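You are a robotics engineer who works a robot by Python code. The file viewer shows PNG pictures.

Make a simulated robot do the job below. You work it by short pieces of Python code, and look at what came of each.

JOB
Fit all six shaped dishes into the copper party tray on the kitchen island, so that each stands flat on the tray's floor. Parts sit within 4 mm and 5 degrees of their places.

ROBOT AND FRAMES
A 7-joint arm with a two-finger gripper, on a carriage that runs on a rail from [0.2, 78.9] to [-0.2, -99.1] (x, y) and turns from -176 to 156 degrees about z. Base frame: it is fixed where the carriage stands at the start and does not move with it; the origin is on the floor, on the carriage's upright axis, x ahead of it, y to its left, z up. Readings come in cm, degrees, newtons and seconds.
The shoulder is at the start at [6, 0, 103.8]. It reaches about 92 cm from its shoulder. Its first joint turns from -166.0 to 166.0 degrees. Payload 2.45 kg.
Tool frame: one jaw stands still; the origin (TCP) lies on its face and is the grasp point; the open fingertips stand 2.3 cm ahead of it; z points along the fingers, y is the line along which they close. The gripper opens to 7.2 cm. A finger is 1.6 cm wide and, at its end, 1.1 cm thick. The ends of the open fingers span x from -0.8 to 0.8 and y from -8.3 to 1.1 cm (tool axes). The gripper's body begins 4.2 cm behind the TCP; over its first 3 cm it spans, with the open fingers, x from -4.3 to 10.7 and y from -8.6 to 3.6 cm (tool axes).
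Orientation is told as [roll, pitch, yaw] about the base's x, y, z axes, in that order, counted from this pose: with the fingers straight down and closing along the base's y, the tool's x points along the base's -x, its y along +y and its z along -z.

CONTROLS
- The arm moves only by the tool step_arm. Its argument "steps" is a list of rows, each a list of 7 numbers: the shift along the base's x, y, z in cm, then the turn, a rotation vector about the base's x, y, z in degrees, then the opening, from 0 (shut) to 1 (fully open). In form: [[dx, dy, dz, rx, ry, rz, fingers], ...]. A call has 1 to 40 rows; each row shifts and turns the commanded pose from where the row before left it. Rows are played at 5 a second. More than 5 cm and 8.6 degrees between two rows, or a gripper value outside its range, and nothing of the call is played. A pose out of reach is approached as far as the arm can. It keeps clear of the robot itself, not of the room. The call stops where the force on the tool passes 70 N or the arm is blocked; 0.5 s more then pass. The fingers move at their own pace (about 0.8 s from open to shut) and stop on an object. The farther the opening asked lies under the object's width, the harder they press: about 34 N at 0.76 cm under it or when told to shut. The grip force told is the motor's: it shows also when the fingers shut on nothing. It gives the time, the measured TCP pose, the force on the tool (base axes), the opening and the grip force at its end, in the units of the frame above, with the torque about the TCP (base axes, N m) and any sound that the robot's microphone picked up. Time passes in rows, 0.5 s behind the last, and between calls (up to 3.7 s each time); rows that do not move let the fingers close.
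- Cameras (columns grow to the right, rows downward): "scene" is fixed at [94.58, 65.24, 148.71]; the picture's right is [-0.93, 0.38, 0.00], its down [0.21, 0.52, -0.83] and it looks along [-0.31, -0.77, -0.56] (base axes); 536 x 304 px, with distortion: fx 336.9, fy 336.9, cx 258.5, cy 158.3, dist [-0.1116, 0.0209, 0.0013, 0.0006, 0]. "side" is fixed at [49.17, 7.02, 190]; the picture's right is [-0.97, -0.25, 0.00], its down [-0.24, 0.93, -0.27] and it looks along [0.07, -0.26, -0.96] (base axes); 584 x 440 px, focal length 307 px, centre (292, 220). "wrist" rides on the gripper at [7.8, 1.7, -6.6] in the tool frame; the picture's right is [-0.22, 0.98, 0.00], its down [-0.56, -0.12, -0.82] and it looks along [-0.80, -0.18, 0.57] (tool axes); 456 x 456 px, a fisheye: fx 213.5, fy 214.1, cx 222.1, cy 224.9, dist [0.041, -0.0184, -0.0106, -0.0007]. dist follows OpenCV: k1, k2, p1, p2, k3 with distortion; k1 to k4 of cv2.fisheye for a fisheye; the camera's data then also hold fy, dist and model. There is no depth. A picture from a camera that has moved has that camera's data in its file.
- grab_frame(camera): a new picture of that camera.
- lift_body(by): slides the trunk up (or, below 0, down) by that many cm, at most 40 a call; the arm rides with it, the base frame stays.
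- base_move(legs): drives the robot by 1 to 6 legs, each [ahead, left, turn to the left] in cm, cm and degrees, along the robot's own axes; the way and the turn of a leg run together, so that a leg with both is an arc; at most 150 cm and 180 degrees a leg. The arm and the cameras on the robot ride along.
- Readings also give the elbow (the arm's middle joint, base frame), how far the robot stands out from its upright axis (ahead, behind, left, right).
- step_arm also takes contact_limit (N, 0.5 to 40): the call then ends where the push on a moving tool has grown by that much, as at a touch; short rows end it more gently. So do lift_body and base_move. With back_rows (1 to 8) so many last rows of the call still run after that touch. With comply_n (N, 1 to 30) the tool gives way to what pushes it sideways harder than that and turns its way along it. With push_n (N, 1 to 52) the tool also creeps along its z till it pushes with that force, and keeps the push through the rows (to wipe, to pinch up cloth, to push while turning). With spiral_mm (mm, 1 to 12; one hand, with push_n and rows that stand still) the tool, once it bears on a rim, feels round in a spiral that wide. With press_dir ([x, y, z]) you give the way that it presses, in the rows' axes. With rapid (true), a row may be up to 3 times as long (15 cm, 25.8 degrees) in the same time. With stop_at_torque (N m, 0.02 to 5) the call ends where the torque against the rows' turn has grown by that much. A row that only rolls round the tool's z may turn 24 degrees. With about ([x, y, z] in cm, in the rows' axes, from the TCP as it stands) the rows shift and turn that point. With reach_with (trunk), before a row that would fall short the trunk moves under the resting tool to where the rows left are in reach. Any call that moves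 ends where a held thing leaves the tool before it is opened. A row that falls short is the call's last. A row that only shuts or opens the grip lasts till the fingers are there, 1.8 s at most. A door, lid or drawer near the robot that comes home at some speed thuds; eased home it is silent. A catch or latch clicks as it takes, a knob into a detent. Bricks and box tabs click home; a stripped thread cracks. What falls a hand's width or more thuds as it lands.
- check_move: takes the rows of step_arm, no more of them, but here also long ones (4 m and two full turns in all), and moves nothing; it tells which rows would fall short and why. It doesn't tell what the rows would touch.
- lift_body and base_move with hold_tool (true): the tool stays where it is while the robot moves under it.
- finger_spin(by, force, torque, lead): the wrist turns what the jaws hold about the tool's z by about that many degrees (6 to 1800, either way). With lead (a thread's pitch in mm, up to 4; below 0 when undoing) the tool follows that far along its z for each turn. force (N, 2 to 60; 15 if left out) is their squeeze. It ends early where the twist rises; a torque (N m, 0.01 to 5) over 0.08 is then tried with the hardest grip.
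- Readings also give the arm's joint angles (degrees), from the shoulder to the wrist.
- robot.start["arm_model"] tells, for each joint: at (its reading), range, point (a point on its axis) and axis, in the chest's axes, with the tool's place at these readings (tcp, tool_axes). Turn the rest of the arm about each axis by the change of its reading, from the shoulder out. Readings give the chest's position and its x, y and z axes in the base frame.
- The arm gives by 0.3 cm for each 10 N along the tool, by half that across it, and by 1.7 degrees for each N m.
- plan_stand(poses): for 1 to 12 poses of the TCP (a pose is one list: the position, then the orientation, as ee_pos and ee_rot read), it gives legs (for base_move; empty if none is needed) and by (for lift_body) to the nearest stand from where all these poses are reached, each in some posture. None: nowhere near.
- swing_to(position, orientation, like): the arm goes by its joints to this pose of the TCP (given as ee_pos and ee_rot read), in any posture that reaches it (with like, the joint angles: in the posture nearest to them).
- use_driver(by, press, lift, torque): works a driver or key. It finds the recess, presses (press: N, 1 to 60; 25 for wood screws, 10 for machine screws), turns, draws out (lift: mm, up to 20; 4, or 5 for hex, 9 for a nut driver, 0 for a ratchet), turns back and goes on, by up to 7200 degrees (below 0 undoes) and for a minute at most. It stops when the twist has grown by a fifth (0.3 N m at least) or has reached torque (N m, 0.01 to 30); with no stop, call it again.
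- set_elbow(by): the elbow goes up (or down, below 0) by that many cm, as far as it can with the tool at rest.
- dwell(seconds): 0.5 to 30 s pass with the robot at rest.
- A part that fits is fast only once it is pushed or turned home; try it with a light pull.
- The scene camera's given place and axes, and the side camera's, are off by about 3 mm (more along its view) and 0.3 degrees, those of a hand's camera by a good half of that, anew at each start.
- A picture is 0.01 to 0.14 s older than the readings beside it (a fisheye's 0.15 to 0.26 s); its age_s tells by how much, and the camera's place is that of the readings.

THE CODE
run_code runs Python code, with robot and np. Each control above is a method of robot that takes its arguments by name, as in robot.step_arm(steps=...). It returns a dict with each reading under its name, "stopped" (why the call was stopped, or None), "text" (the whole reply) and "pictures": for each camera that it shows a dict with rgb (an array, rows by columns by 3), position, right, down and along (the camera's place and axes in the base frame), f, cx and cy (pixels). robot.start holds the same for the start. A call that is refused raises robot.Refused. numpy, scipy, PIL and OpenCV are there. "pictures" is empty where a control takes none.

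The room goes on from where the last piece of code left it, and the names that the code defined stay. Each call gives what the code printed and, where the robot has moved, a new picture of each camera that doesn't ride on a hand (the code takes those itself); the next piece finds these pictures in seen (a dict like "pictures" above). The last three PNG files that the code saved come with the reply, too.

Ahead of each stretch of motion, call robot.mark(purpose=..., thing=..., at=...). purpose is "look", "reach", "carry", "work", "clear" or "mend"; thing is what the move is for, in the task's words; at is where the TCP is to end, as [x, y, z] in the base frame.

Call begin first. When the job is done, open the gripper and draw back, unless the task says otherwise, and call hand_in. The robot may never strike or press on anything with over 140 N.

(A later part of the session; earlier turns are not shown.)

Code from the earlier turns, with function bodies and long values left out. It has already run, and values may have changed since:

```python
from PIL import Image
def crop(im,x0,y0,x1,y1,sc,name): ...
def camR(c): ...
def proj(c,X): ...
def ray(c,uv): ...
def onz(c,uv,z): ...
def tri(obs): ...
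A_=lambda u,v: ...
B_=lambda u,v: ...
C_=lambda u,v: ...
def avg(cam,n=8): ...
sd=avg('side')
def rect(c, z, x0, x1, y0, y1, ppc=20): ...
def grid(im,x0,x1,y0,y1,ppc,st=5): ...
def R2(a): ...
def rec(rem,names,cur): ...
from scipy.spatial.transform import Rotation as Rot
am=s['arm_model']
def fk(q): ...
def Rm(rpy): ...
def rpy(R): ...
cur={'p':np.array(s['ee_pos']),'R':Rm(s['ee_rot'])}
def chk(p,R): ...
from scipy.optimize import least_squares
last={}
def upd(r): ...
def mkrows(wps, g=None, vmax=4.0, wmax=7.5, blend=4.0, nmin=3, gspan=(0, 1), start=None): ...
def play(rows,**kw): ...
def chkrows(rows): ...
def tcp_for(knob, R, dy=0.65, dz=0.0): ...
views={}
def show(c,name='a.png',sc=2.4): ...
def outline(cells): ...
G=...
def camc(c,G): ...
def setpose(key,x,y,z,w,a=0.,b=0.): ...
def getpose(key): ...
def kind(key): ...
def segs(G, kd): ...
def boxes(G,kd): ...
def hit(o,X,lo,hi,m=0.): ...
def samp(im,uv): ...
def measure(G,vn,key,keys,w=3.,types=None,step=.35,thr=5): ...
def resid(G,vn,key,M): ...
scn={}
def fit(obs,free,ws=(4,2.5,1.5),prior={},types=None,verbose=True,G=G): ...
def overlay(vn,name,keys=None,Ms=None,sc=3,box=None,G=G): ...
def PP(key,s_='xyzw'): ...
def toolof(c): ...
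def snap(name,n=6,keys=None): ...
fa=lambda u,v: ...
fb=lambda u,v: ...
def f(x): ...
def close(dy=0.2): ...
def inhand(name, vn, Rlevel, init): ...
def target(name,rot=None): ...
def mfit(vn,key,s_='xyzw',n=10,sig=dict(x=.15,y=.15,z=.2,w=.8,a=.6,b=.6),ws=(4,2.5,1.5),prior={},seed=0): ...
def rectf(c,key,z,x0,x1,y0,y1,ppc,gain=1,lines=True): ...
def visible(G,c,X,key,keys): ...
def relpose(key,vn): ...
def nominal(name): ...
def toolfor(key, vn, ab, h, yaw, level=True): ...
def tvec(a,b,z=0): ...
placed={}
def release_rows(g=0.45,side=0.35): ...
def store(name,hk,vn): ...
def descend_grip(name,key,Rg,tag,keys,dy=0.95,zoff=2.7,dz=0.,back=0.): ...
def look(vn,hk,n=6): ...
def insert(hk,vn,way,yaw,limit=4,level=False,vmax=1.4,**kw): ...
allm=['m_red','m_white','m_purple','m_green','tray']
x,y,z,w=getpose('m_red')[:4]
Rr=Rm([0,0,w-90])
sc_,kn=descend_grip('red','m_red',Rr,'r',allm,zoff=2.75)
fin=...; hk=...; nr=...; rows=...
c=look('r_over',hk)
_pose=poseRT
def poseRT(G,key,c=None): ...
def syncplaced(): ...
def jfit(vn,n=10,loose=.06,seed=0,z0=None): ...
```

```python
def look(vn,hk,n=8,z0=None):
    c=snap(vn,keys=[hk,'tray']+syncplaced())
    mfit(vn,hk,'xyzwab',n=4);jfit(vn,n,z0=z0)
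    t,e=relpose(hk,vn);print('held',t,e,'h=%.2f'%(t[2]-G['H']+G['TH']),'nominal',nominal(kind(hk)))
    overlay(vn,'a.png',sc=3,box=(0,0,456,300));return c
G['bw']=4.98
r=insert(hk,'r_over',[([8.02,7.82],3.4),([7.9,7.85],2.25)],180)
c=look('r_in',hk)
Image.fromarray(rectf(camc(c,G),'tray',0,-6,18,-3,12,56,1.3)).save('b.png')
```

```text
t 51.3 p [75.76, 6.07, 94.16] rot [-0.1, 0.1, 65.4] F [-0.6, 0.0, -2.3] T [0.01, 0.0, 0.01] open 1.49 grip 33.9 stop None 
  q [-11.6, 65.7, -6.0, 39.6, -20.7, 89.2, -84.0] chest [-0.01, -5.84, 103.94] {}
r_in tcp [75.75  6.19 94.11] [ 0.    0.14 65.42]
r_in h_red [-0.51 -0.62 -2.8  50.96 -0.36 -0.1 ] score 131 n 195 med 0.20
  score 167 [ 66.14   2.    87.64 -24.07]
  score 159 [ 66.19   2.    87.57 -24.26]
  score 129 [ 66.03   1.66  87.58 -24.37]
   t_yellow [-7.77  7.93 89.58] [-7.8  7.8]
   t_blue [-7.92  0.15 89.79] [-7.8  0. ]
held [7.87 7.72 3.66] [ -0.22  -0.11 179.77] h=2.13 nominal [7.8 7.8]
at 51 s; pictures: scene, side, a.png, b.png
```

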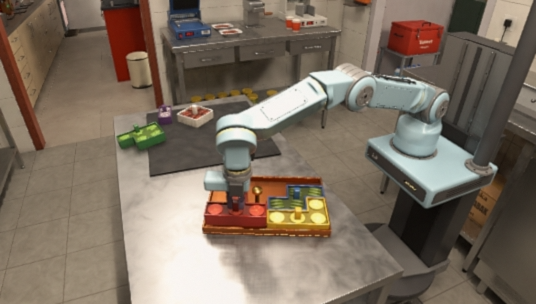

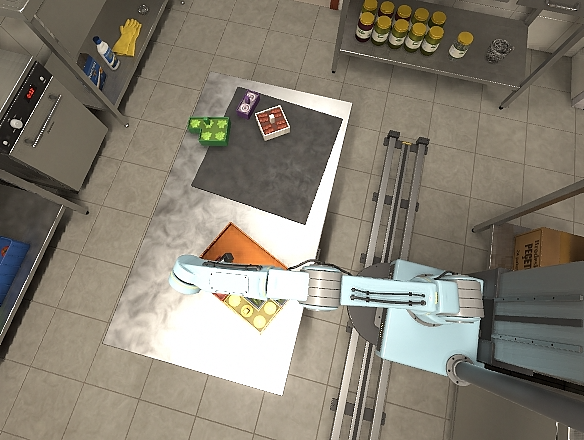

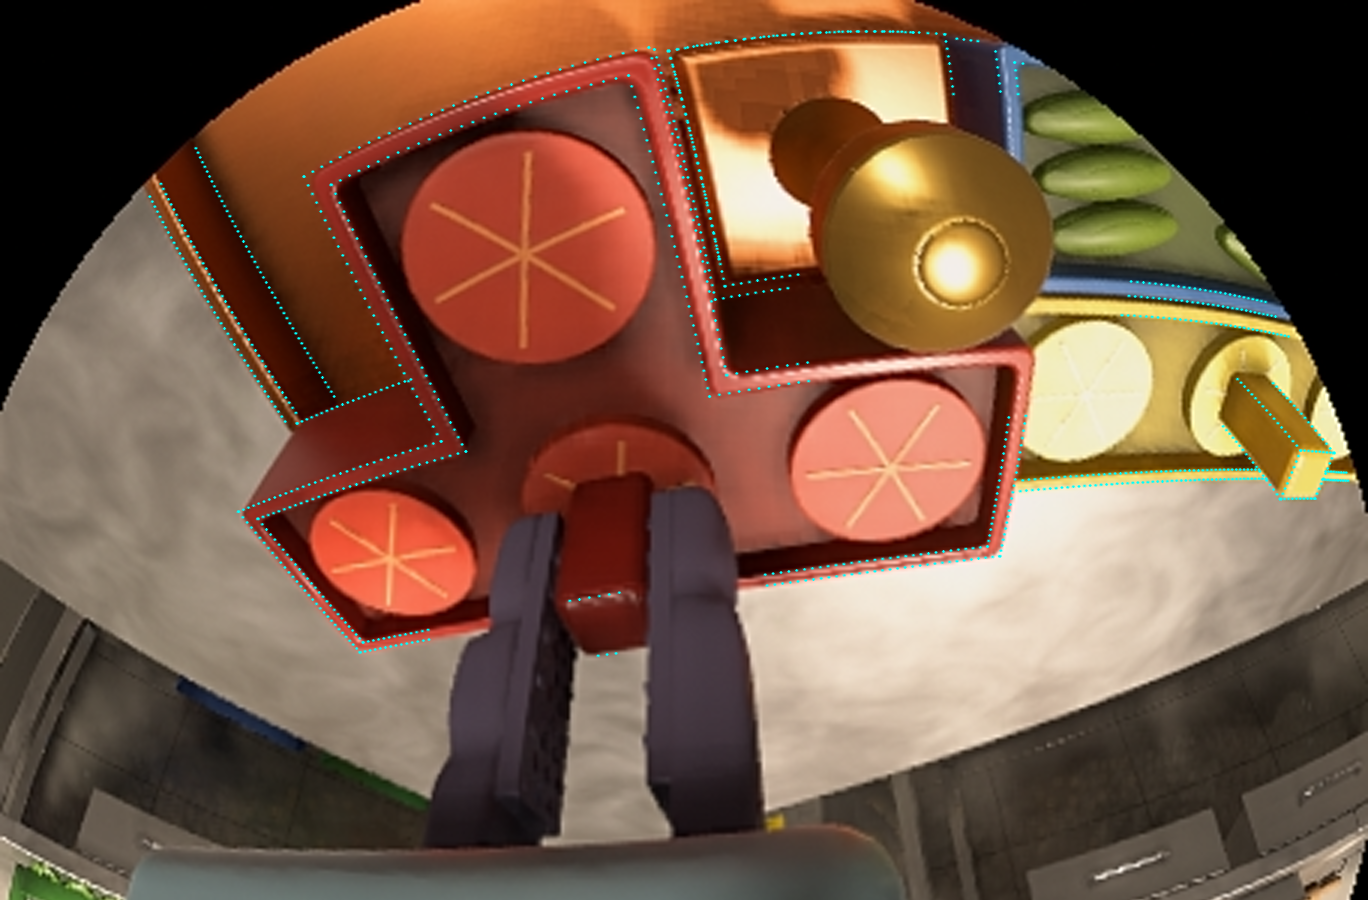

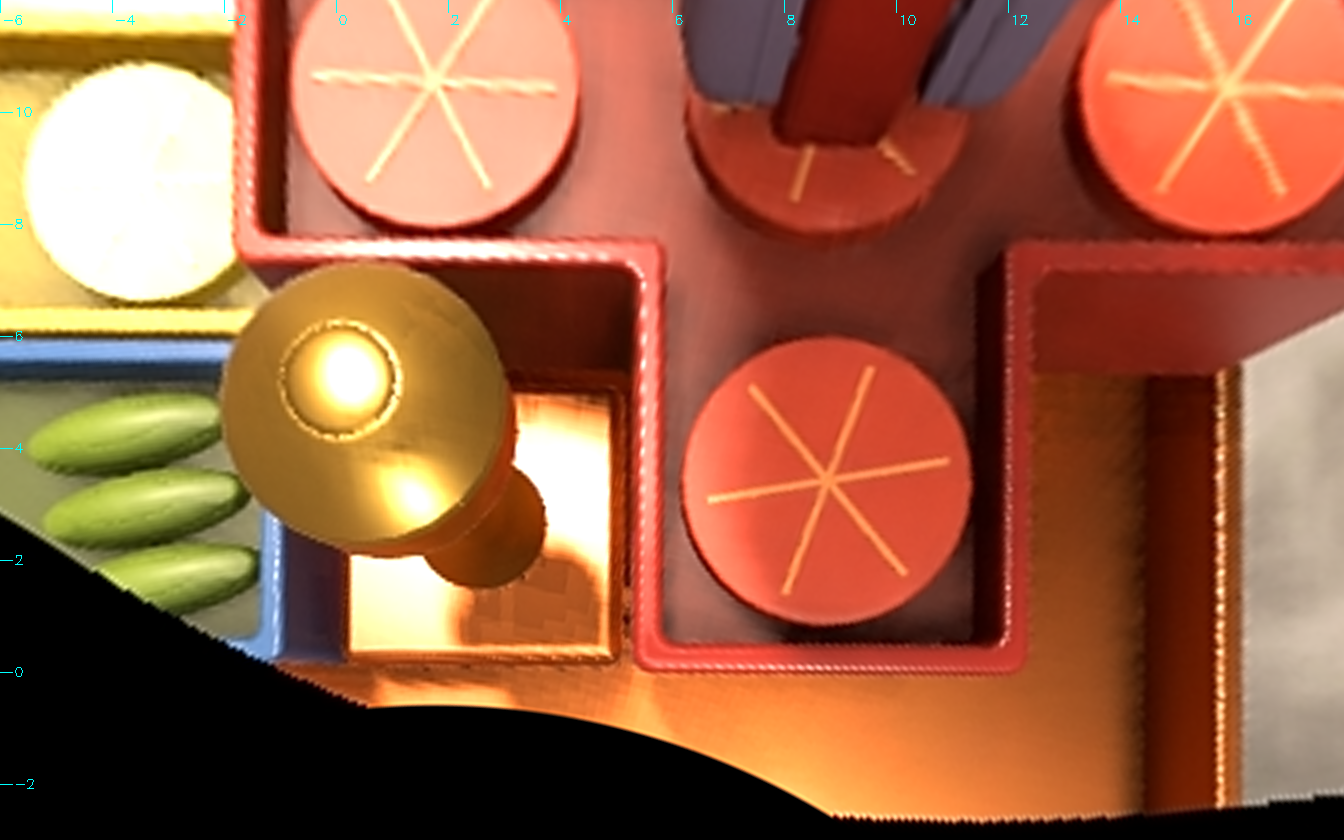

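```python
r=insert(hk,'r_in',[([7.86,7.82],1.95),([7.85,7.83],-.25)],180,limit=5)
c=look('r_set',hk)
```

```text
t 53.4 p [75.84, 5.93, 92.05] rot [-0.1, 0.2, 66.0] F [-1.2, -1.3, 0.6] T [0.04, 0.24, 0.04] open 1.49 grip 34.0 stop stopped in row 4: the force on the tool changed by as much as was asked; the commanded pose now lies on the row's line, as far along as the tool got 
  q [-11.5, 66.8, -5.5, 40.9, -19.9, 86.2, -83.2] chest [-0.02, -5.85, 103.94] {}
r_set tcp [75.72  6.14 92.1 ] [ 0.05  0.16 65.95]
r_set h_red [-0.5  -0.67 -2.85 50.7  -0.26  0.03] score 115 n 162 med 0.17
  score 83 [ 66.39   1.96  87.67 -23.58]
  score 75 [ 66.09   2.15  87.6  -23.98]
  score 74 [ 65.98   1.88  87.56 -24.23]
   t_yellow [-7.71  7.9  89.56] [-7.8  7.8]
   t_blue [-7.86  0.08 89.65] [-7.8  0. ]
held [7.71 7.59 1.58] [ -0.1   -0.02 179.56] h=0.04 nominal [7.8 7.8]
at 53 s; pictures: scene, side, a.png
```

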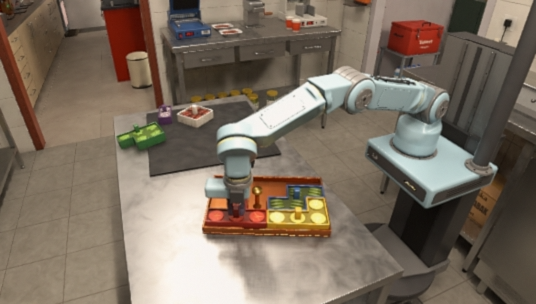

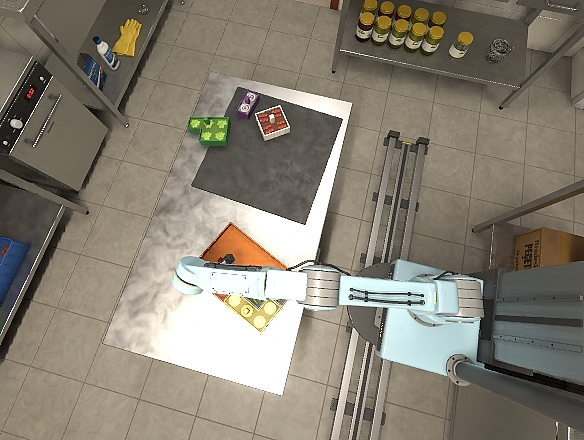

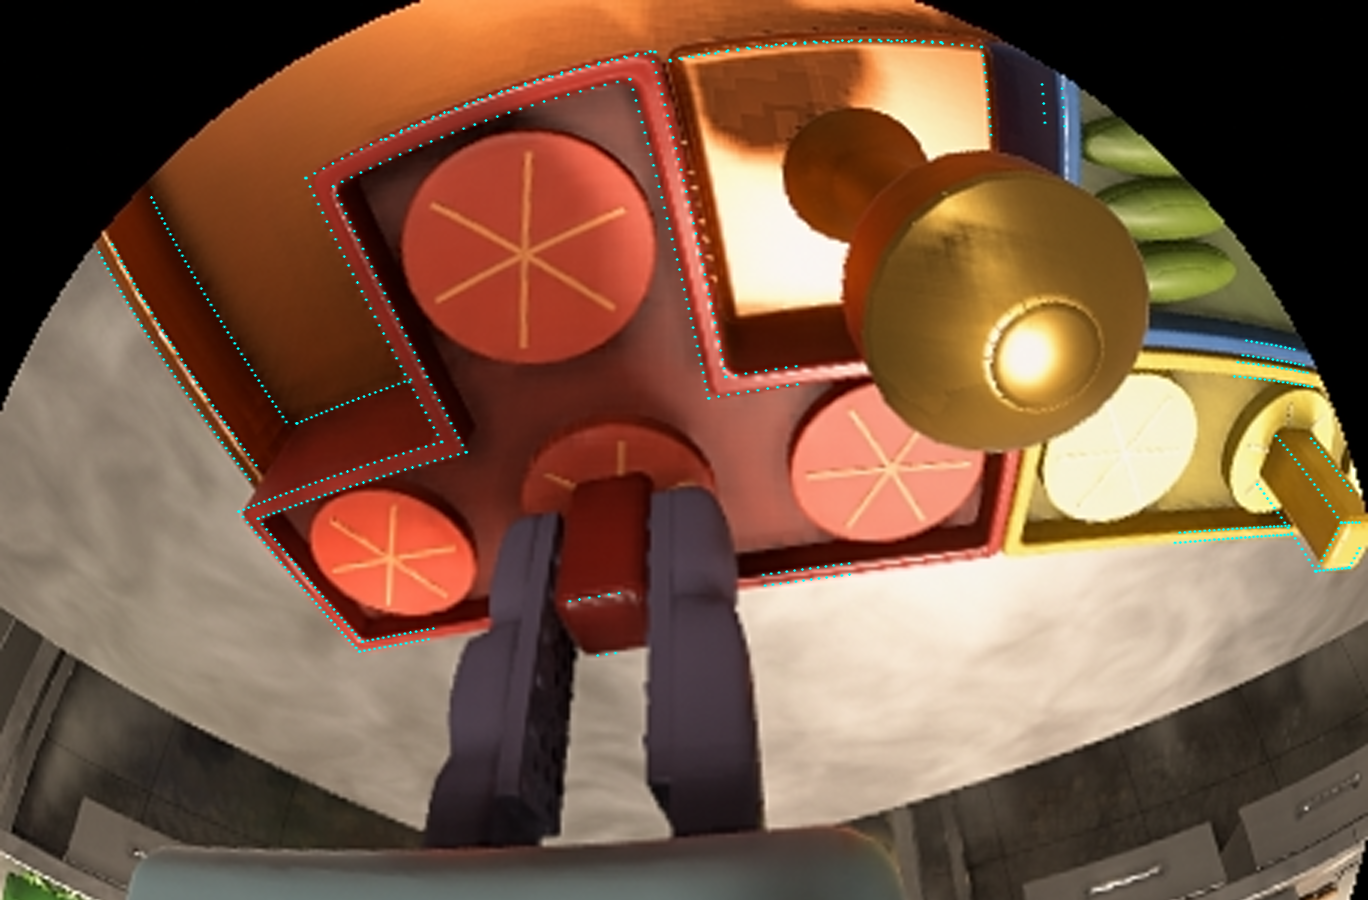

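```python
placed['red']=(7.8,7.72,179.8);placed['yellow']=(-7.73,7.92,89.7);placed['blue']=(-7.88,.15,89.8);syncplaced()
setpose('tray',66.17,1.8,87.65,-24.2)
for n in ['white','purple','green']:
    G['m_'+n+'.z']=89.25
    fit([(v,'m_'+n) for v in('r_hov','b_hov','r_low','b_low')],PP('m_'+n,'xyw'),ws=(4,3,2,1.5))
def Rtilt(head,th): return Rot.from_euler('z',head,degrees=True).as_matrix()@Rot.from_euler('y',-th,degrees=True).as_matrix()@Rm([0,0,180])
print(Rtilt(0,30).round(2),rpy(Rtilt(35,30)))
def ik_track(q,poses,base):
    out=[]
    q=np.array(q,float);lo,hi=np.array(am['range']).T
    for p,R in poses:
        def f(x):
            pp,RR,_=fk(x);return np.r_[(pp+base-p)*10,Rot.from_matrix(RR@R.T).as_rotvec(degrees=True)*3,(x-q)*.05]
        o=least_squares(f,np.clip(q,lo+.01,hi-.01),bounds=(lo,hi));q=o.x;out.append((q.copy(),np.abs(o.fun[:6]).max()))
    return out
def poses_of(rows,p,R):
    o=[]
    for r in rows: p=p+np.array(r[:3]);R=Rot.from_rotvec(r[3:6],degrees=True).as_matrix()@R;o.append((p,R))
    return o
sh=np.array([0,-47.,0]);p1=cur['p']+[0,0,8]+sh;R1=cur['R']
xw,yw,zw,ww=getpose('m_white')[:4];Rw=Rtilt(ww,30);hovw=tcp_for([xw,yw,zw+1.6+4],Rw,1.35,1.44)
rows=mkrows([(p1*.7+hovw*.3+[-2,0,1],Rm([0,0,-5])),(p1*.35+hovw*.65+[-2,0,2],Rot.from_euler('y',-8,degrees=True).as_matrix()@Rm([0,0,-80])),(hovw+[0,0,2],Rw),(hovw,Rw)],start=(p1,R1),wmax=8.2)
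print(len(rows));tr=ik_track(last['joint angles'],poses_of(rows,p1,R1),np.array([0,-53,103.9]))
for q,e in tr[::4]+tr[-1:]:print(q,round(e,2))
print(chkrows([[0,0,8,0,0,0,.45]]+rows))
```

```text
m_white.x=72.925(0.009) m_white.y=-55.680(0.008) m_white.w=35.756(0.140)
r_hov/m_white n224 med0.25 b_hov/m_white n114 med0.21 r_low/m_white n164 med0.39 b_low/m_white n93 med0.44
m_purple.x=83.948(0.044) m_purple.y=-61.195(0.026) m_purple.w=-5.000(0.964)
r_hov/m_purple n41 med0.36 b_hov/m_purple n44 med0.55 r_low/m_purple n37 med0.30 b_low/m_purple n27 med0.65
m_green.x=95.733(0.033) m_green.y=-49.018(0.017) m_green.w=11.226(0.238)
r_hov/m_green n181 med0.35 b_hov/m_green n46 med0.49 r_low/m_green n108 med0.38 b_low/m_green n14 med1.10
[[ 0.87 -0.    0.5 ]
 [-0.   -1.    0.  ]
 [ 0.5  -0.   -0.87]] [   0.   30. -145.]
30
[-11.74  63.88  -7.38  33.24 -24.3  100.15 -87.76] 0.06
[-12.31  59.8  -11.79  42.65 -17.75  93.71 -61.35] 0.02
[-13.89  56.59 -18.61  50.96 -10.01  88.69 -31.99] 0.01
[-15.63  54.37 -25.85  58.21  -0.2   82.37  -4.02] 0.01
[-18.32  53.25 -34.14  64.7   10.05  75.96  23.06] 0.01
[-18.64  53.38 -40.1   68.95  21.64  73.15  45.91] 0.0
[-15.14  52.99 -41.13  74.05  39.    70.14  62.17] 0.01
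[-13.54  53.61 -41.54  79.87  55.03  64.93  72.78] 0.0
[-13.43  54.07 -41.22  80.12  55.78  64.37  72.28] 0.0
every row is in reach
at 53 s; pictures: scene, side
```

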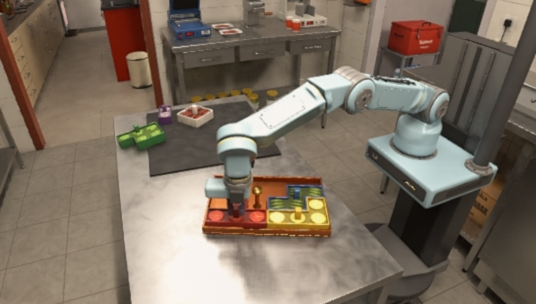

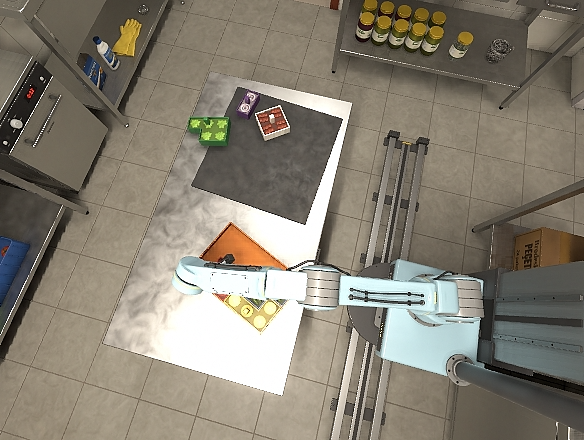

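```python
def longrows(seq,p,R):
    rows=[]
    for q,Q in seq:
        rows.append([*map(float,np.array(q)-p),*map(float,Rot.from_matrix(Q@R.T).as_rotvec(degrees=True)),.45]);p=np.array(q);R=Q
    return rows
def tk(name,z): T,_=target(name);return [T[0],T[1],z]
def g_tcp(x,y,z,head,th=67,s0=-1.45,h0=2.75,dy=.77):
    R=Rtilt(head,th);return np.array([x,y,z])+np.r_[R2(head)@[s0,-dy],h0],R
hp=65.8
seq=[(p1*.7+hovw*.3+[-2,0,1],Rm([0,0,-5])),(p1*.35+hovw*.65,Rm([0,0,-80])),(hovw,Rw),(tcp_for(tk('white',96),Rtilt(hp,30),.77,1.44),Rtilt(hp,30)),
(tcp_for([83.9,-61.2,91],Rtilt(-7,30),.77,1.44),Rtilt(-7,30)),(tcp_for(tk('purple',91),Rtilt(hp,30),.77,1.44),Rtilt(hp,30)),
g_tcp(95.7,-49,93,15),g_tcp(95.7,-49,89.2,15),g_tcp(*tk('green',95),hp),g_tcp(*tk('green',89.2),hp)]
print(chkrows([[0,0,8,0,0,0,.45]]+longrows(seq,p1,R1)))
q=last['joint angles'];st=(p1,R1)
for w_ in seq:
    rws=mkrows([w_],start=st);tr=ik_track(q,poses_of(rws,*st),np.array([0,-53,103.9]));q=tr[-1][0];st=w_
    pts=fk(q)[2];print(w_[0],q,round(max(e for _,e in tr),2),'elbow',pts[3]+[0,-53,103.9],'wrist',pts[5]+[0,-53,103.9])
Image.fromarray(grid(rect(sd,89.3,76,108,-68,-38,34),76,108,-68,-38,34,2)).save('a.png')
```

```text
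every row is in reach
[ 72.94 -45.76  99.9 ] [-14.51  55.87 -20.85  53.13  -7.72  87.55 -23.35] 0.06 elbow [ 40.81 -45.39 123.71] wrist [ 72.95 -45.77 118.06]
[ 74.04 -51.48  97.5 ] [-15.43  61.42 -38.1   51.97   7.43  90.04  38.73] 0.01 elbow [ 42.37 -45.4  120.67] wrist [ 74.04 -51.49 115.66]
[ 73.13 -57.2   96.1 ] [-13.38  54.04 -41.12  80.12  55.73  64.3   72.33] 0.01 elbow [ 40.19 -47.45 125.4 ] wrist [ 65.76 -62.51 111.82]
[64.45 -3.92 97.25] [-52.06  64.15 -41.38  52.91  46.89  65.04 103.77] 0.01 elbow [ 31.22 -24.76 119.01] wrist [ 60.73 -12.21 112.97]
[ 83.09 -61.88  92.25] [-13.82  73.58 -59.09  53.91  57.93  58.43 132.43] 0.01 elbow [ 45.13 -46.76 113.49] wrist [ 74.07 -60.78 107.97]
[53.89 -2.02 92.25] [-63.9   57.2  -36.87  78.58  59.34  46.77  97.63] 0.02 elbow [ 23.79 -21.88 123.31] wrist [ 50.18 -10.32 107.97]
[ 94.5  -50.12  95.75] [ -7.8   80.09 -40.13  31.46 100.15  31.79  95.61] 0.04 elbow [ 46.44 -49.95 108.  ] wrist [ 78.35 -54.45 102.83]
[ 94.5  -50.12  91.95] [ -7.05  83.39 -38.32  29.91 104.16  29.99  91.35] 0.01 elbow [ 46.64 -50.36 105.59] wrist [ 78.35 -54.45  99.04]
[77.07 -7.54 97.75] [-34.91  73.35 -32.05  41.85  92.94  57.52  68.63] 0.03 elbow [ 39.81 -31.88 112.42] wrist [ 70.22 -22.79 104.83]
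[77.07 -7.54 91.95] [-34.12  78.13 -29.89  40.84  96.82  55.96  63.52] 0.0 elbow [ 40.51 -31.91 109.  ] wrist [ 70.22 -22.79  99.03]
at 53 s; pictures: scene, side, a.png
```

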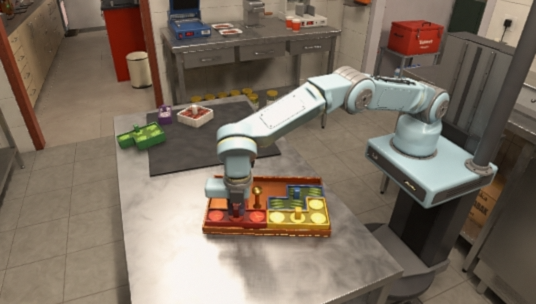

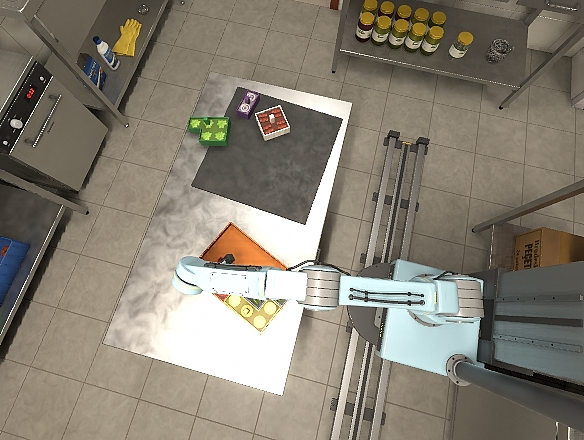

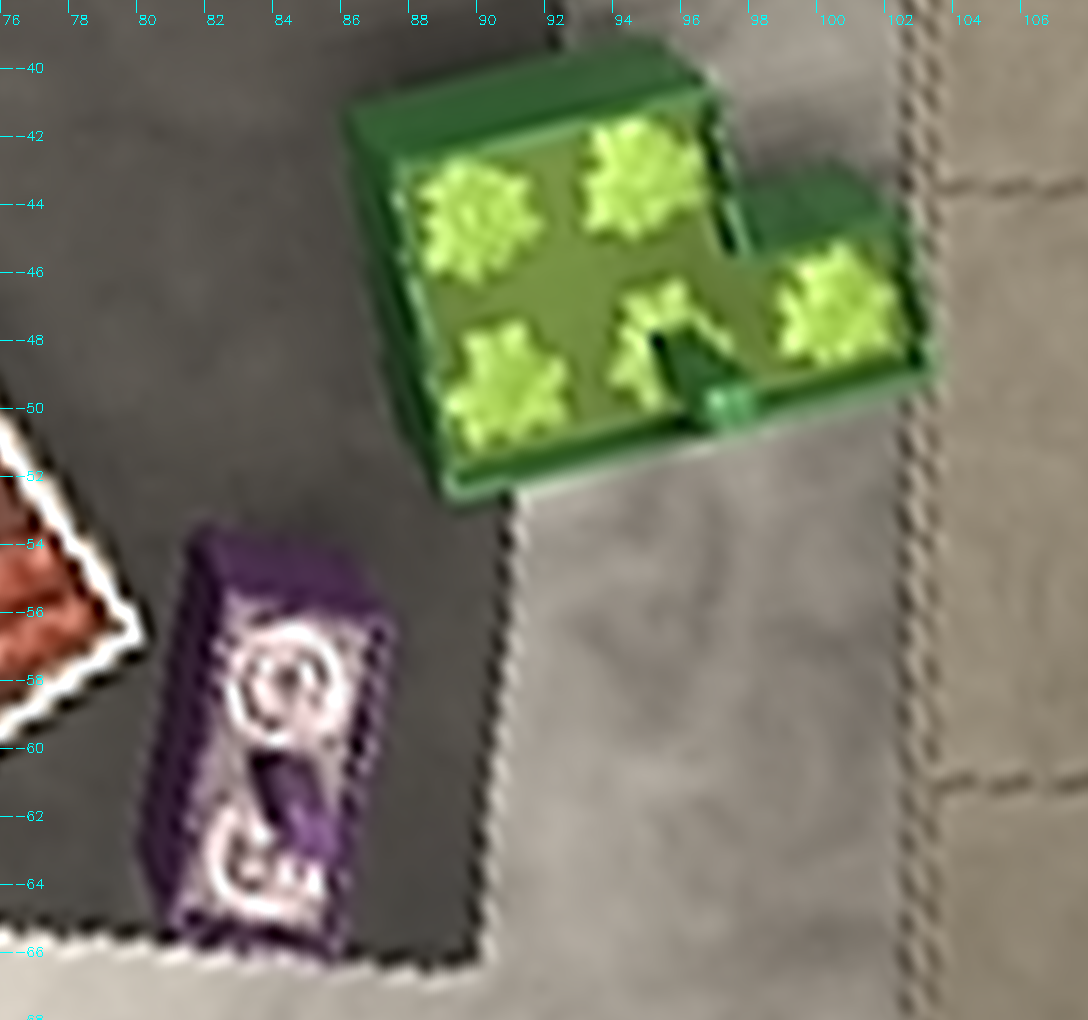

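```python
p0=cur['p'].copy()
robot.mark(purpose='clear',thing='red dish',at=[float(v) for v in p0+[0,0,7.5]])
rr,d=release_rows(side=.3);cur['g']=.45
play(rr+mkrows([(p0+d+[0,0,7.5],cur['R'])],start=(p0+d,cur['R']),vmax=3))
robot.mark(purpose='reach',thing='white dish',at=[float(v) for v in tcp_for([xw,yw,zw+1.6],Rw,.8,1.44)])
upd(robot.base_move(legs=[[0,-47.5,0]]))
p1=cur['p'].copy()
rows=mkrows([(p1*.7+hovw*.3+[-2,0,1],Rm([0,0,-5])),(p1*.35+hovw*.65+[-2,0,2],Rot.from_euler('y',-8,degrees=True).as_matrix()@Rm([0,0,-80])),(hovw+[0,0,2],Rw),(hovw,Rw)],wmax=8.2,blend=3)
t=chkrows(rows);print(t)
if t.startswith('every'):
    play(rows)
    allm=['m_white','m_purple','m_green','tray']
    c=snap('w_hov',keys=allm)
    mfit('w_hov','m_white','xyzw',n=8)
    overlay('w_hov','a.png',sc=3,box=(0,0,456,300))
```

```text
t 55.6 p [75.52, 6.23, 99.54] rot [-0.1, 0.2, 66.0] F [-0.8, -0.7, 0.5] T [-0.01, 0.0, 0.01] open 3.26 grip 0.0 stop None 
  q [-11.7, 63.2, -6.6, 35.6, -24.0, 97.7, -87.8] chest [-0.02, -5.85, 103.94] {}
t 58.3 p [75.36, -41.21, 99.38] rot [-0.1, 0.1, 66.0] F [-0.5, -0.2, 0.4] T [0.02, 0.0, -0.01] open 3.26 grip 0.0 stop None 
  q [-11.7, 63.2, -6.5, 35.6, -23.9, 97.7, -87.8] chest [-0.08, -53.46, 103.98] {}
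every row is in reach
t 64.7 p [73.27, -57.14, 96.06] rot [0.2, 30.1, -144.3] F [0.1, -0.4, 0.0] T [0.0, -0.01, 0.02] open 3.26 grip 0.0 stop None 
  q [-12.6, 53.5, -38.9, 79.8, 54.6, 62.3, 74.0] chest [-0.02, -53.37, 103.97] {}
w_hov tcp [ 73.26 -57.35  96.  ] [   0.21   29.96 -144.11]
w_hov m_white [ 72.82 -55.69  89.17  35.78   0.     0.  ] score 130 n 168 med 0.21
at 65 s; pictures: scene, side, a.png
```

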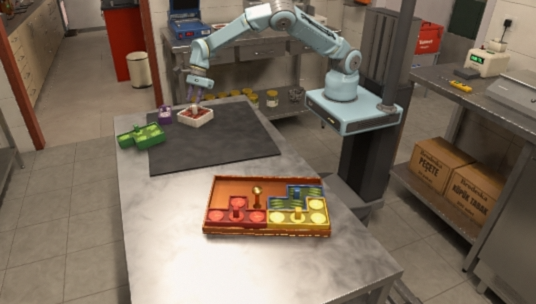

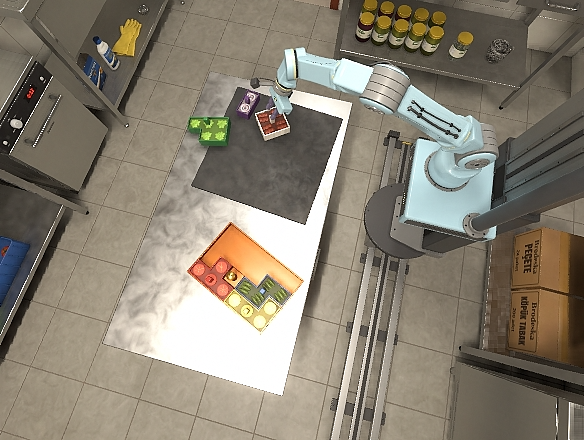

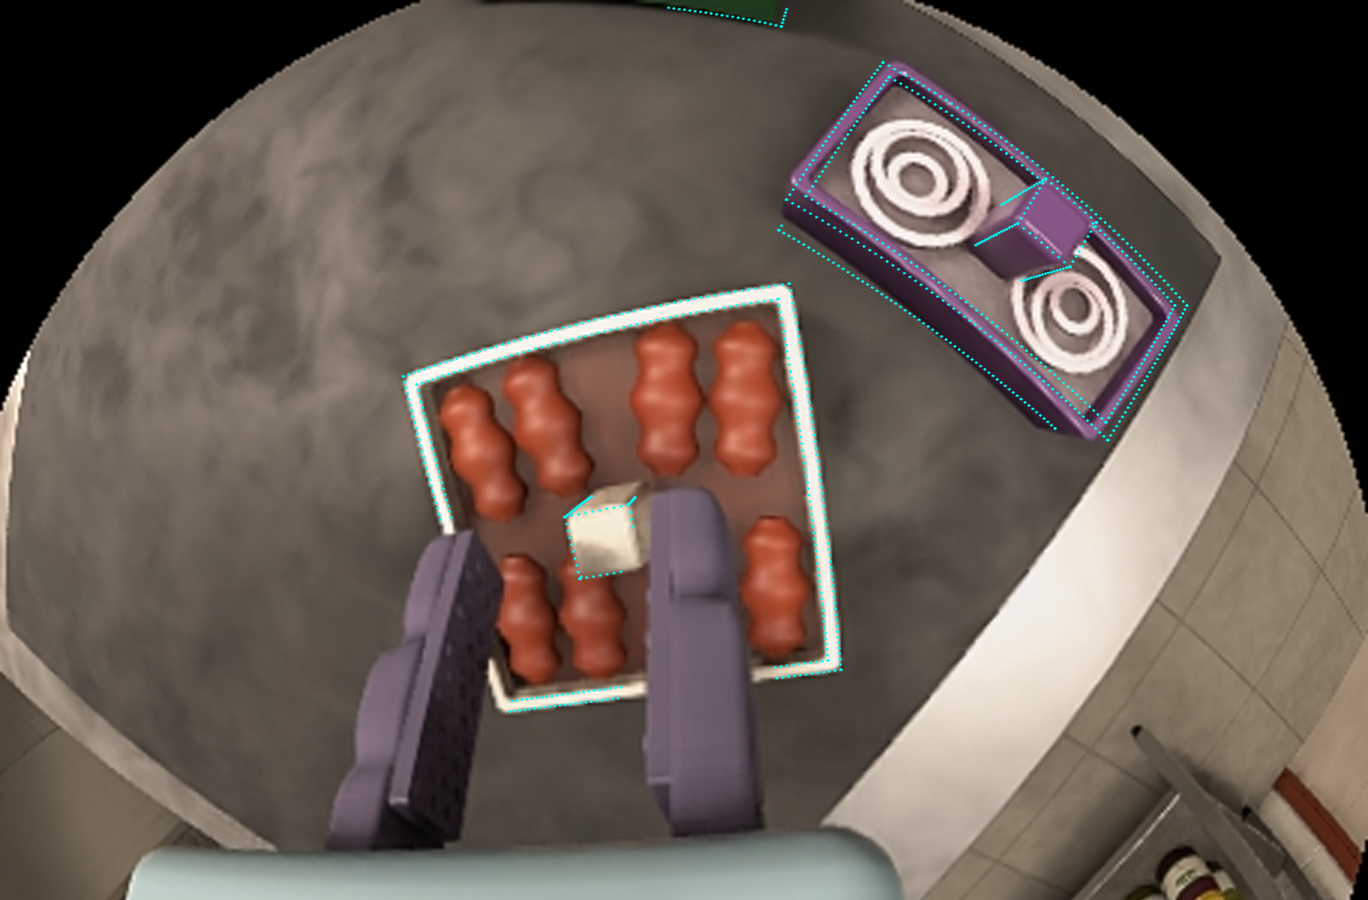

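```python
mfit('w_hov','m_purple','xyzw',n=8,ws=(6,3,1.5),sig=dict(x=.3,y=.3,z=.2,w=2))
x,y,z,w=getpose('m_white')[:4];Rw=Rtilt(w,30)
sc_,kn=descend_grip('white','m_white',Rw,'w',allm,zoff=1.6,dz=1.44)
if sc_>80 and abs(kn[0])<.35 and -1.4<kn[1]<-.6 and last['stopped'] is None:
    r=close(max(0,-kn[1]-.8))
    c=snap('w_grip');hk=inhand('white','w_grip',Rw,'m_white');scn['w_grip']=[hk]+allm[1:]
    mfit('w_grip',hk,'xyzwab',n=5);overlay('w_grip','a.png',sc=3,box=(0,0,456,300))
else: overlay('w_low','a.png',sc=3,box=(0,0,456,300))
```

```text
w_hov m_purple [ 83.98 -61.13  89.12  -9.78   0.     0.  ] score 153 n 191 med 0.07
t 67.4 p [72.7, -56.66, 92.24] rot [0.3, 30.0, -144.1] F [0.5, -0.3, -0.2] T [-0.02, 0.0, 0.03] open 3.26 grip 0.0 stop None 
  q [-12.9, 55.8, -37.7, 82.7, 60.1, 58.9, 70.0] chest [-0.07, -53.32, 103.74] {}
w_low tcp [ 72.75 -56.79  92.26] [   0.32   30.02 -144.11]
aim [ 72.79 -56.88  92.01]
w_low m_white [ 72.88 -55.7   89.49  35.6    0.     0.  ] score 129 n 153 med 0.17
knob point in tool [ 0.06 -0.82  1.37]
t 68.6 p [72.69, -56.63, 92.24] rot [0.2, 30.0, -144.1] F [0.5, 1.4, 0.0] T [-0.01, -0.02, 0.0] open 1.52 grip 33.7 stop None 
  q [-12.9, 55.7, -37.7, 82.7, 60.1, 58.9, 70.0] chest [-0.07, -53.31, 103.74] {}
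w_grip tcp [ 72.74 -56.77  92.26] [   0.29   30.03 -144.11]
w_grip h_white [ 0.21  1.12 -2.76 35.64  0.51  0.02] score 138 n 160 med 0.14
at 69 s; pictures: scene, side, a.png
```

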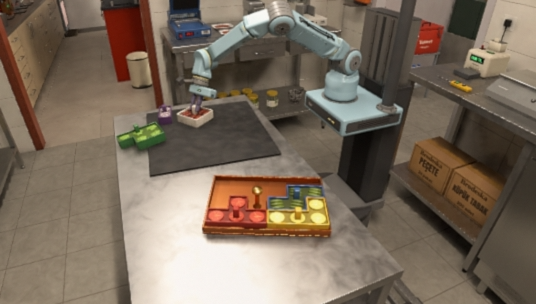

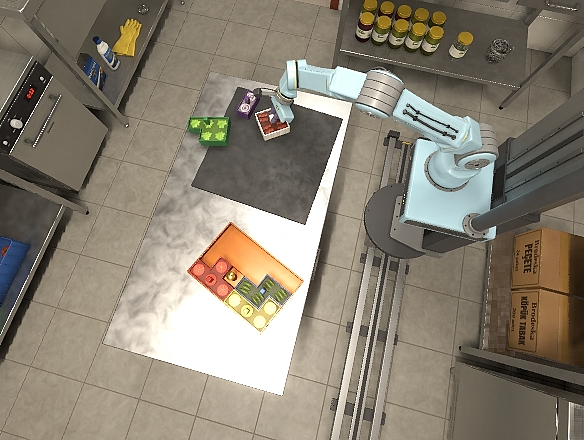

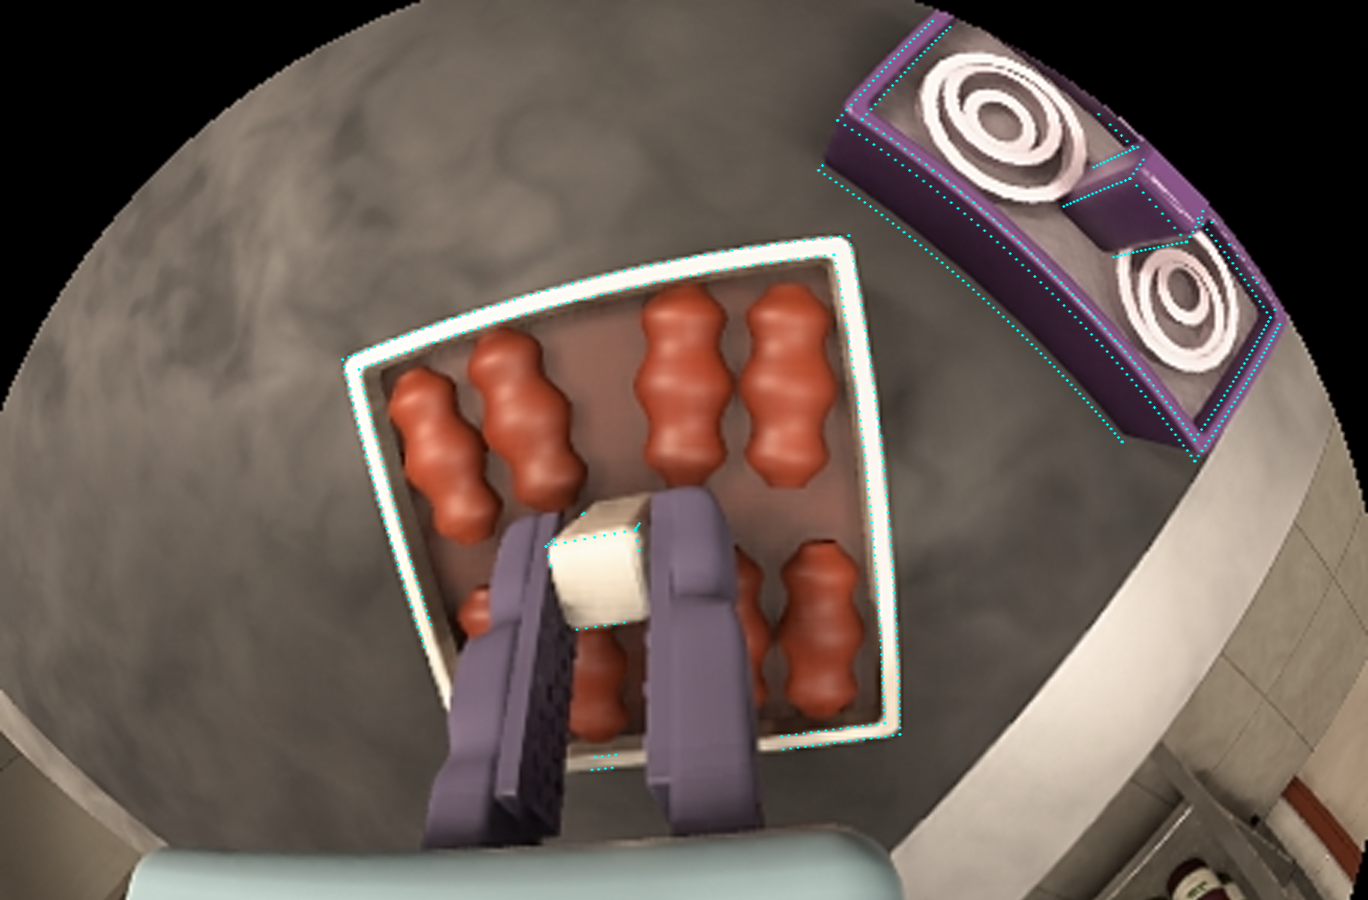

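```python
nw=nominal('white');p0=cur['p'].copy()
fin,Rf=toolfor(hk,'w_grip',nw,0,90,False);print(fin,rpy(Rf))
robot.mark(purpose='carry',thing='white dish',at=[float(v) for v in fin])
w1,_=toolfor(hk,'w_grip',nw+[2,-8],6,90,False);w2,_=toolfor(hk,'w_grip',nw+[.6,-.2],5.3,90,False);w3,_=toolfor(hk,'w_grip',nw+[.5,-.05],3.8,90,False)
rows=mkrows([(p0+[-.5,.5,6],cur['R']),(w1,Rf),(w2,Rf),(w3,Rf)],blend=2.5);t=chkrows(rows);print(len(rows),t)
if t.startswith('every'):
    play(rows);c=look('w_over',hk,n=10)
    Image.fromarray(rectf(camc(c,G),'tray',1.54,-18,18,-13,13,38,1.)).save('b.png')
```

```text
[64.41 -4.01 91.96] [   0.29   30.03 -113.92]
19 every row is in reach
t 72.7 p [64.75, -4.13, 95.59] rot [-0.1, 29.9, -114.1] F [-0.8, -0.3, -1.4] T [-0.05, -0.04, 0.0] open 1.52 grip 34.0 stop None 
  q [-50.7, 65.1, -38.3, 52.1, 45.8, 62.7, 104.5] chest [-0.02, -53.28, 104.0] {}
w_over tcp [64.7  -4.13 95.62] [   0.16   30.   -113.89]
w_over h_white [ 0.2   1.13 -2.77 35.53  0.37 -0.13] score 124 n 153 med 0.20
  score 605 [ 66.31   1.95  87.51 -24.22]
  score 605 [ 66.31   1.95  87.51 -24.21]
  score 605 [ 66.31   1.95  87.51 -24.21]
   t_yellow [-7.81  7.82 89.86] [-7.8  7.8]
   t_blue [-7.95  0.02 89.92] [-7.8  0. ]
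   t_red [  7.74   7.77 180.17] [7.8 7.8]
held [ 0.23 -5.39  5.33] [ 0.23 -0.13 90.  ] h=3.79 nominal [ 0.  -5.2]
at 73 s; pictures: scene, side, a.png, b.png
```

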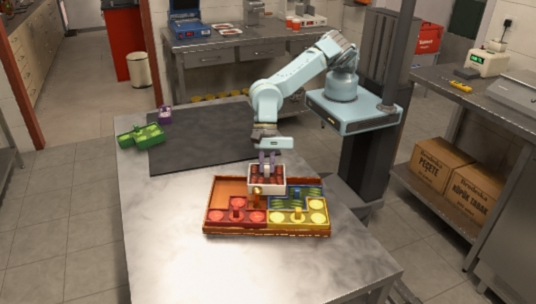

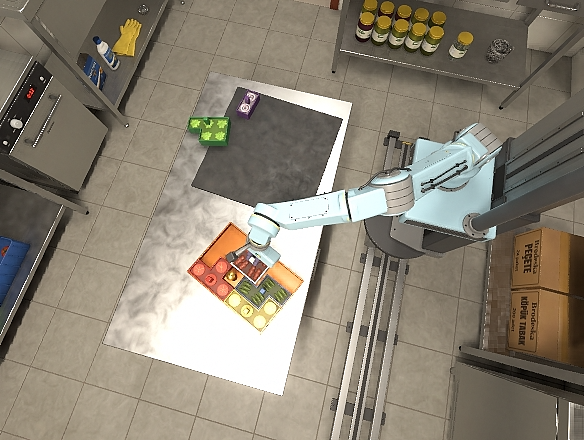

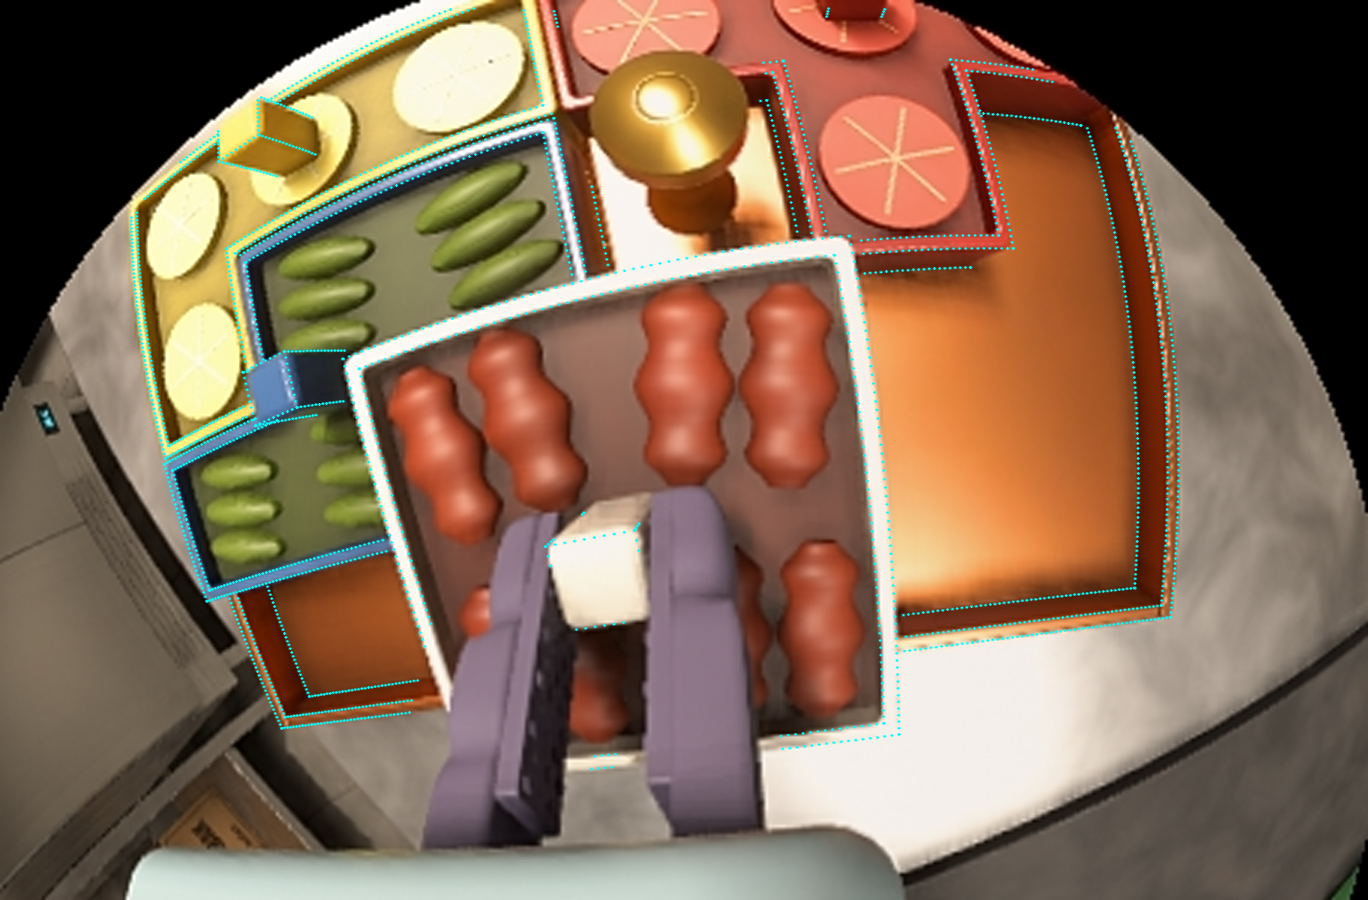

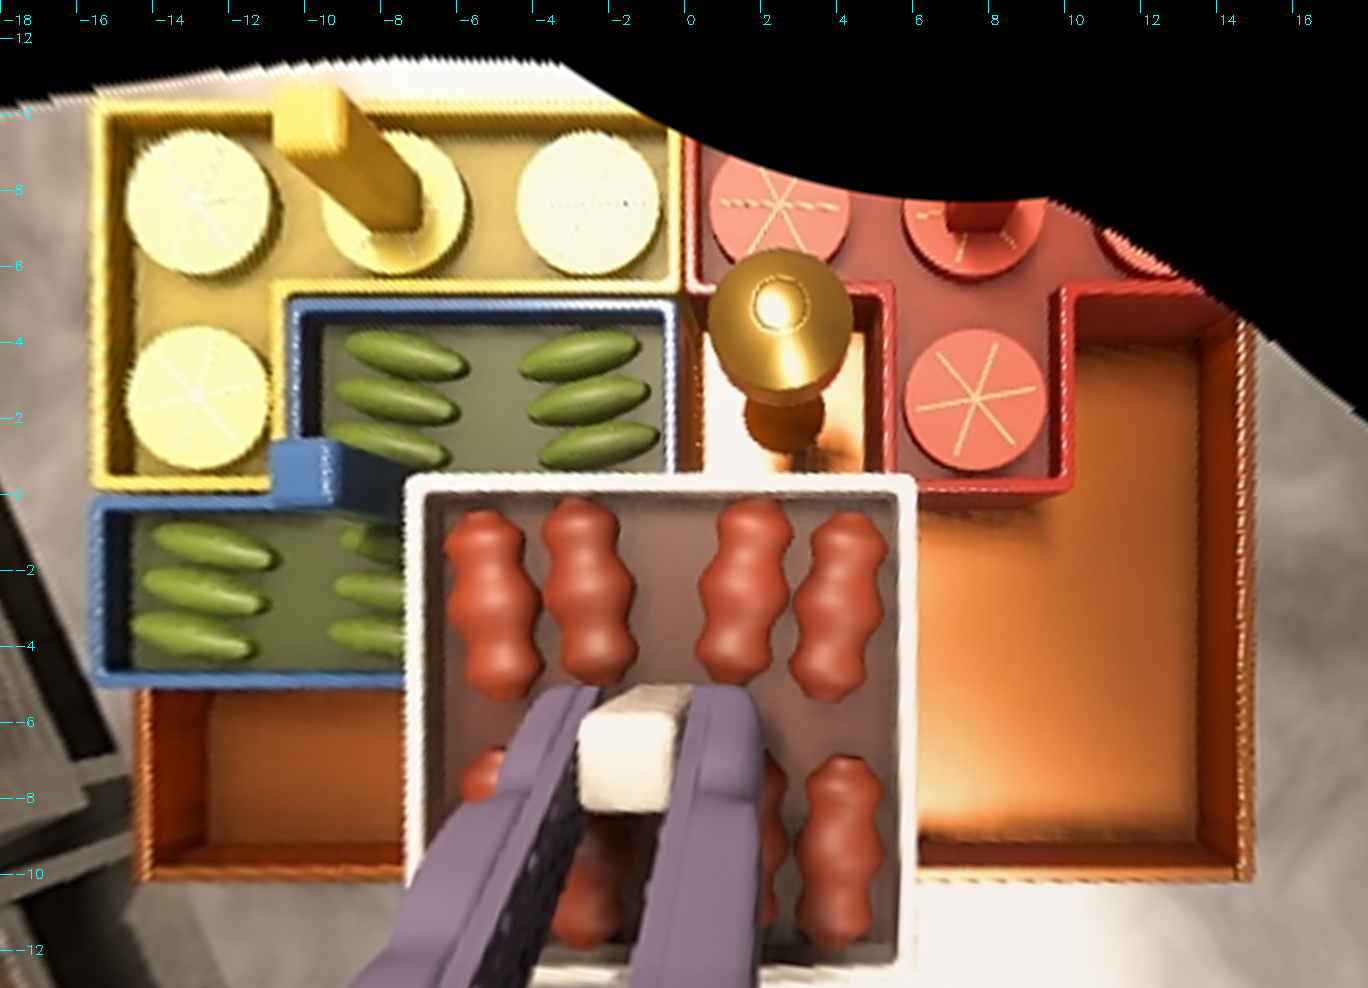

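```python
def keep():
    for n in placed: placed[n]=tuple(getpose('t_'+n)[[0,1,3]])
keep()
r=insert(hk,'w_over',[([.2,-5.3],3.3),([.15,-5.22],2.2)],90)
c=look('w_in',hk,n=4)
t,e=relpose(hk,'w_in')
if r['stopped'] is None and abs(t[1]+5.22)<.25 and abs(t[0]-.1)<.3:
    r=insert(hk,'w_in',[([.08,-5.21],1.9),([.0,-5.2],.4),([0,-5.2],-.25)],90,limit=5)
    c=look('w_set',hk,n=4)
```

```text
t 73.9 p [64.83, -3.89, 93.93] rot [0.0, 29.9, -114.0] F [0.4, -1.2, -1.2] T [-0.03, 0.01, 0.0] open 1.52 grip 34.1 stop None 
  q [-50.6, 66.1, -37.5, 52.7, 46.9, 60.9, 104.0] chest [-0.03, -53.28, 104.0] {}
w_in tcp [64.69 -4.19 94.01] [   0.13   30.01 -113.86]
w_in h_white [ 0.2   1.12 -2.78 35.52  0.46 -0.1 ] score 122 n 152 med 0.19
  score 540 [ 66.24   1.8   87.77 -24.21]
  score 540 [ 66.24   1.8   87.77 -24.21]
  score 539 [ 66.24   1.8   87.77 -24.21]
   t_yellow [-7.81  7.83 89.83] [-7.8  7.8]
   t_blue [-7.95  0.02 89.85] [-7.8  0. ]
   t_red [  7.74   7.77 180.1 ] [7.8 7.8]
held [ 0.25 -5.28  3.47] [ 0.34 -0.11 90.02] h=1.93 nominal [ 0.  -5.2]
t 75.9 p [64.57, -3.69, 92.1] rot [0.2, 30.1, -114.0] F [-0.5, -0.1, -0.6] T [-0.05, -0.04, 0.05] open 1.52 grip 33.9 stop stopped in row 4: the force on the tool changed by as much as was asked; the commanded pose now lies on the row's line, as far along as the tool got 
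  q [-50.7, 67.2, -36.6, 53.5, 48.3, 58.7, 103.5] chest [-0.04, -53.29, 104.0] {}
w_set tcp [64.59 -3.82 92.06] [   0.26   30.   -113.77]
w_set h_white [ 0.2   1.12 -2.78 35.53  0.53 -0.04] score 118 n 145 med 0.15
  score 501 [ 66.41   1.9   87.75 -24.27]
  score 499 [ 66.41   1.9   87.75 -24.27]
  score 445 [ 66.38   1.92  87.76 -24.27]
   t_yellow [-7.84  7.82 89.87] [-7.8  7.8]
   t_blue [-7.94  0.02 89.99] [-7.8  0. ]
   t_red [  7.73   7.79 180.18] [7.8 7.8]
held [-0.09 -5.15  1.53] [ 0.31 -0.04 90.13] h=-0.01 nominal [ 0.  -5.2]
at 76 s; pictures: scene, side, a.png
```

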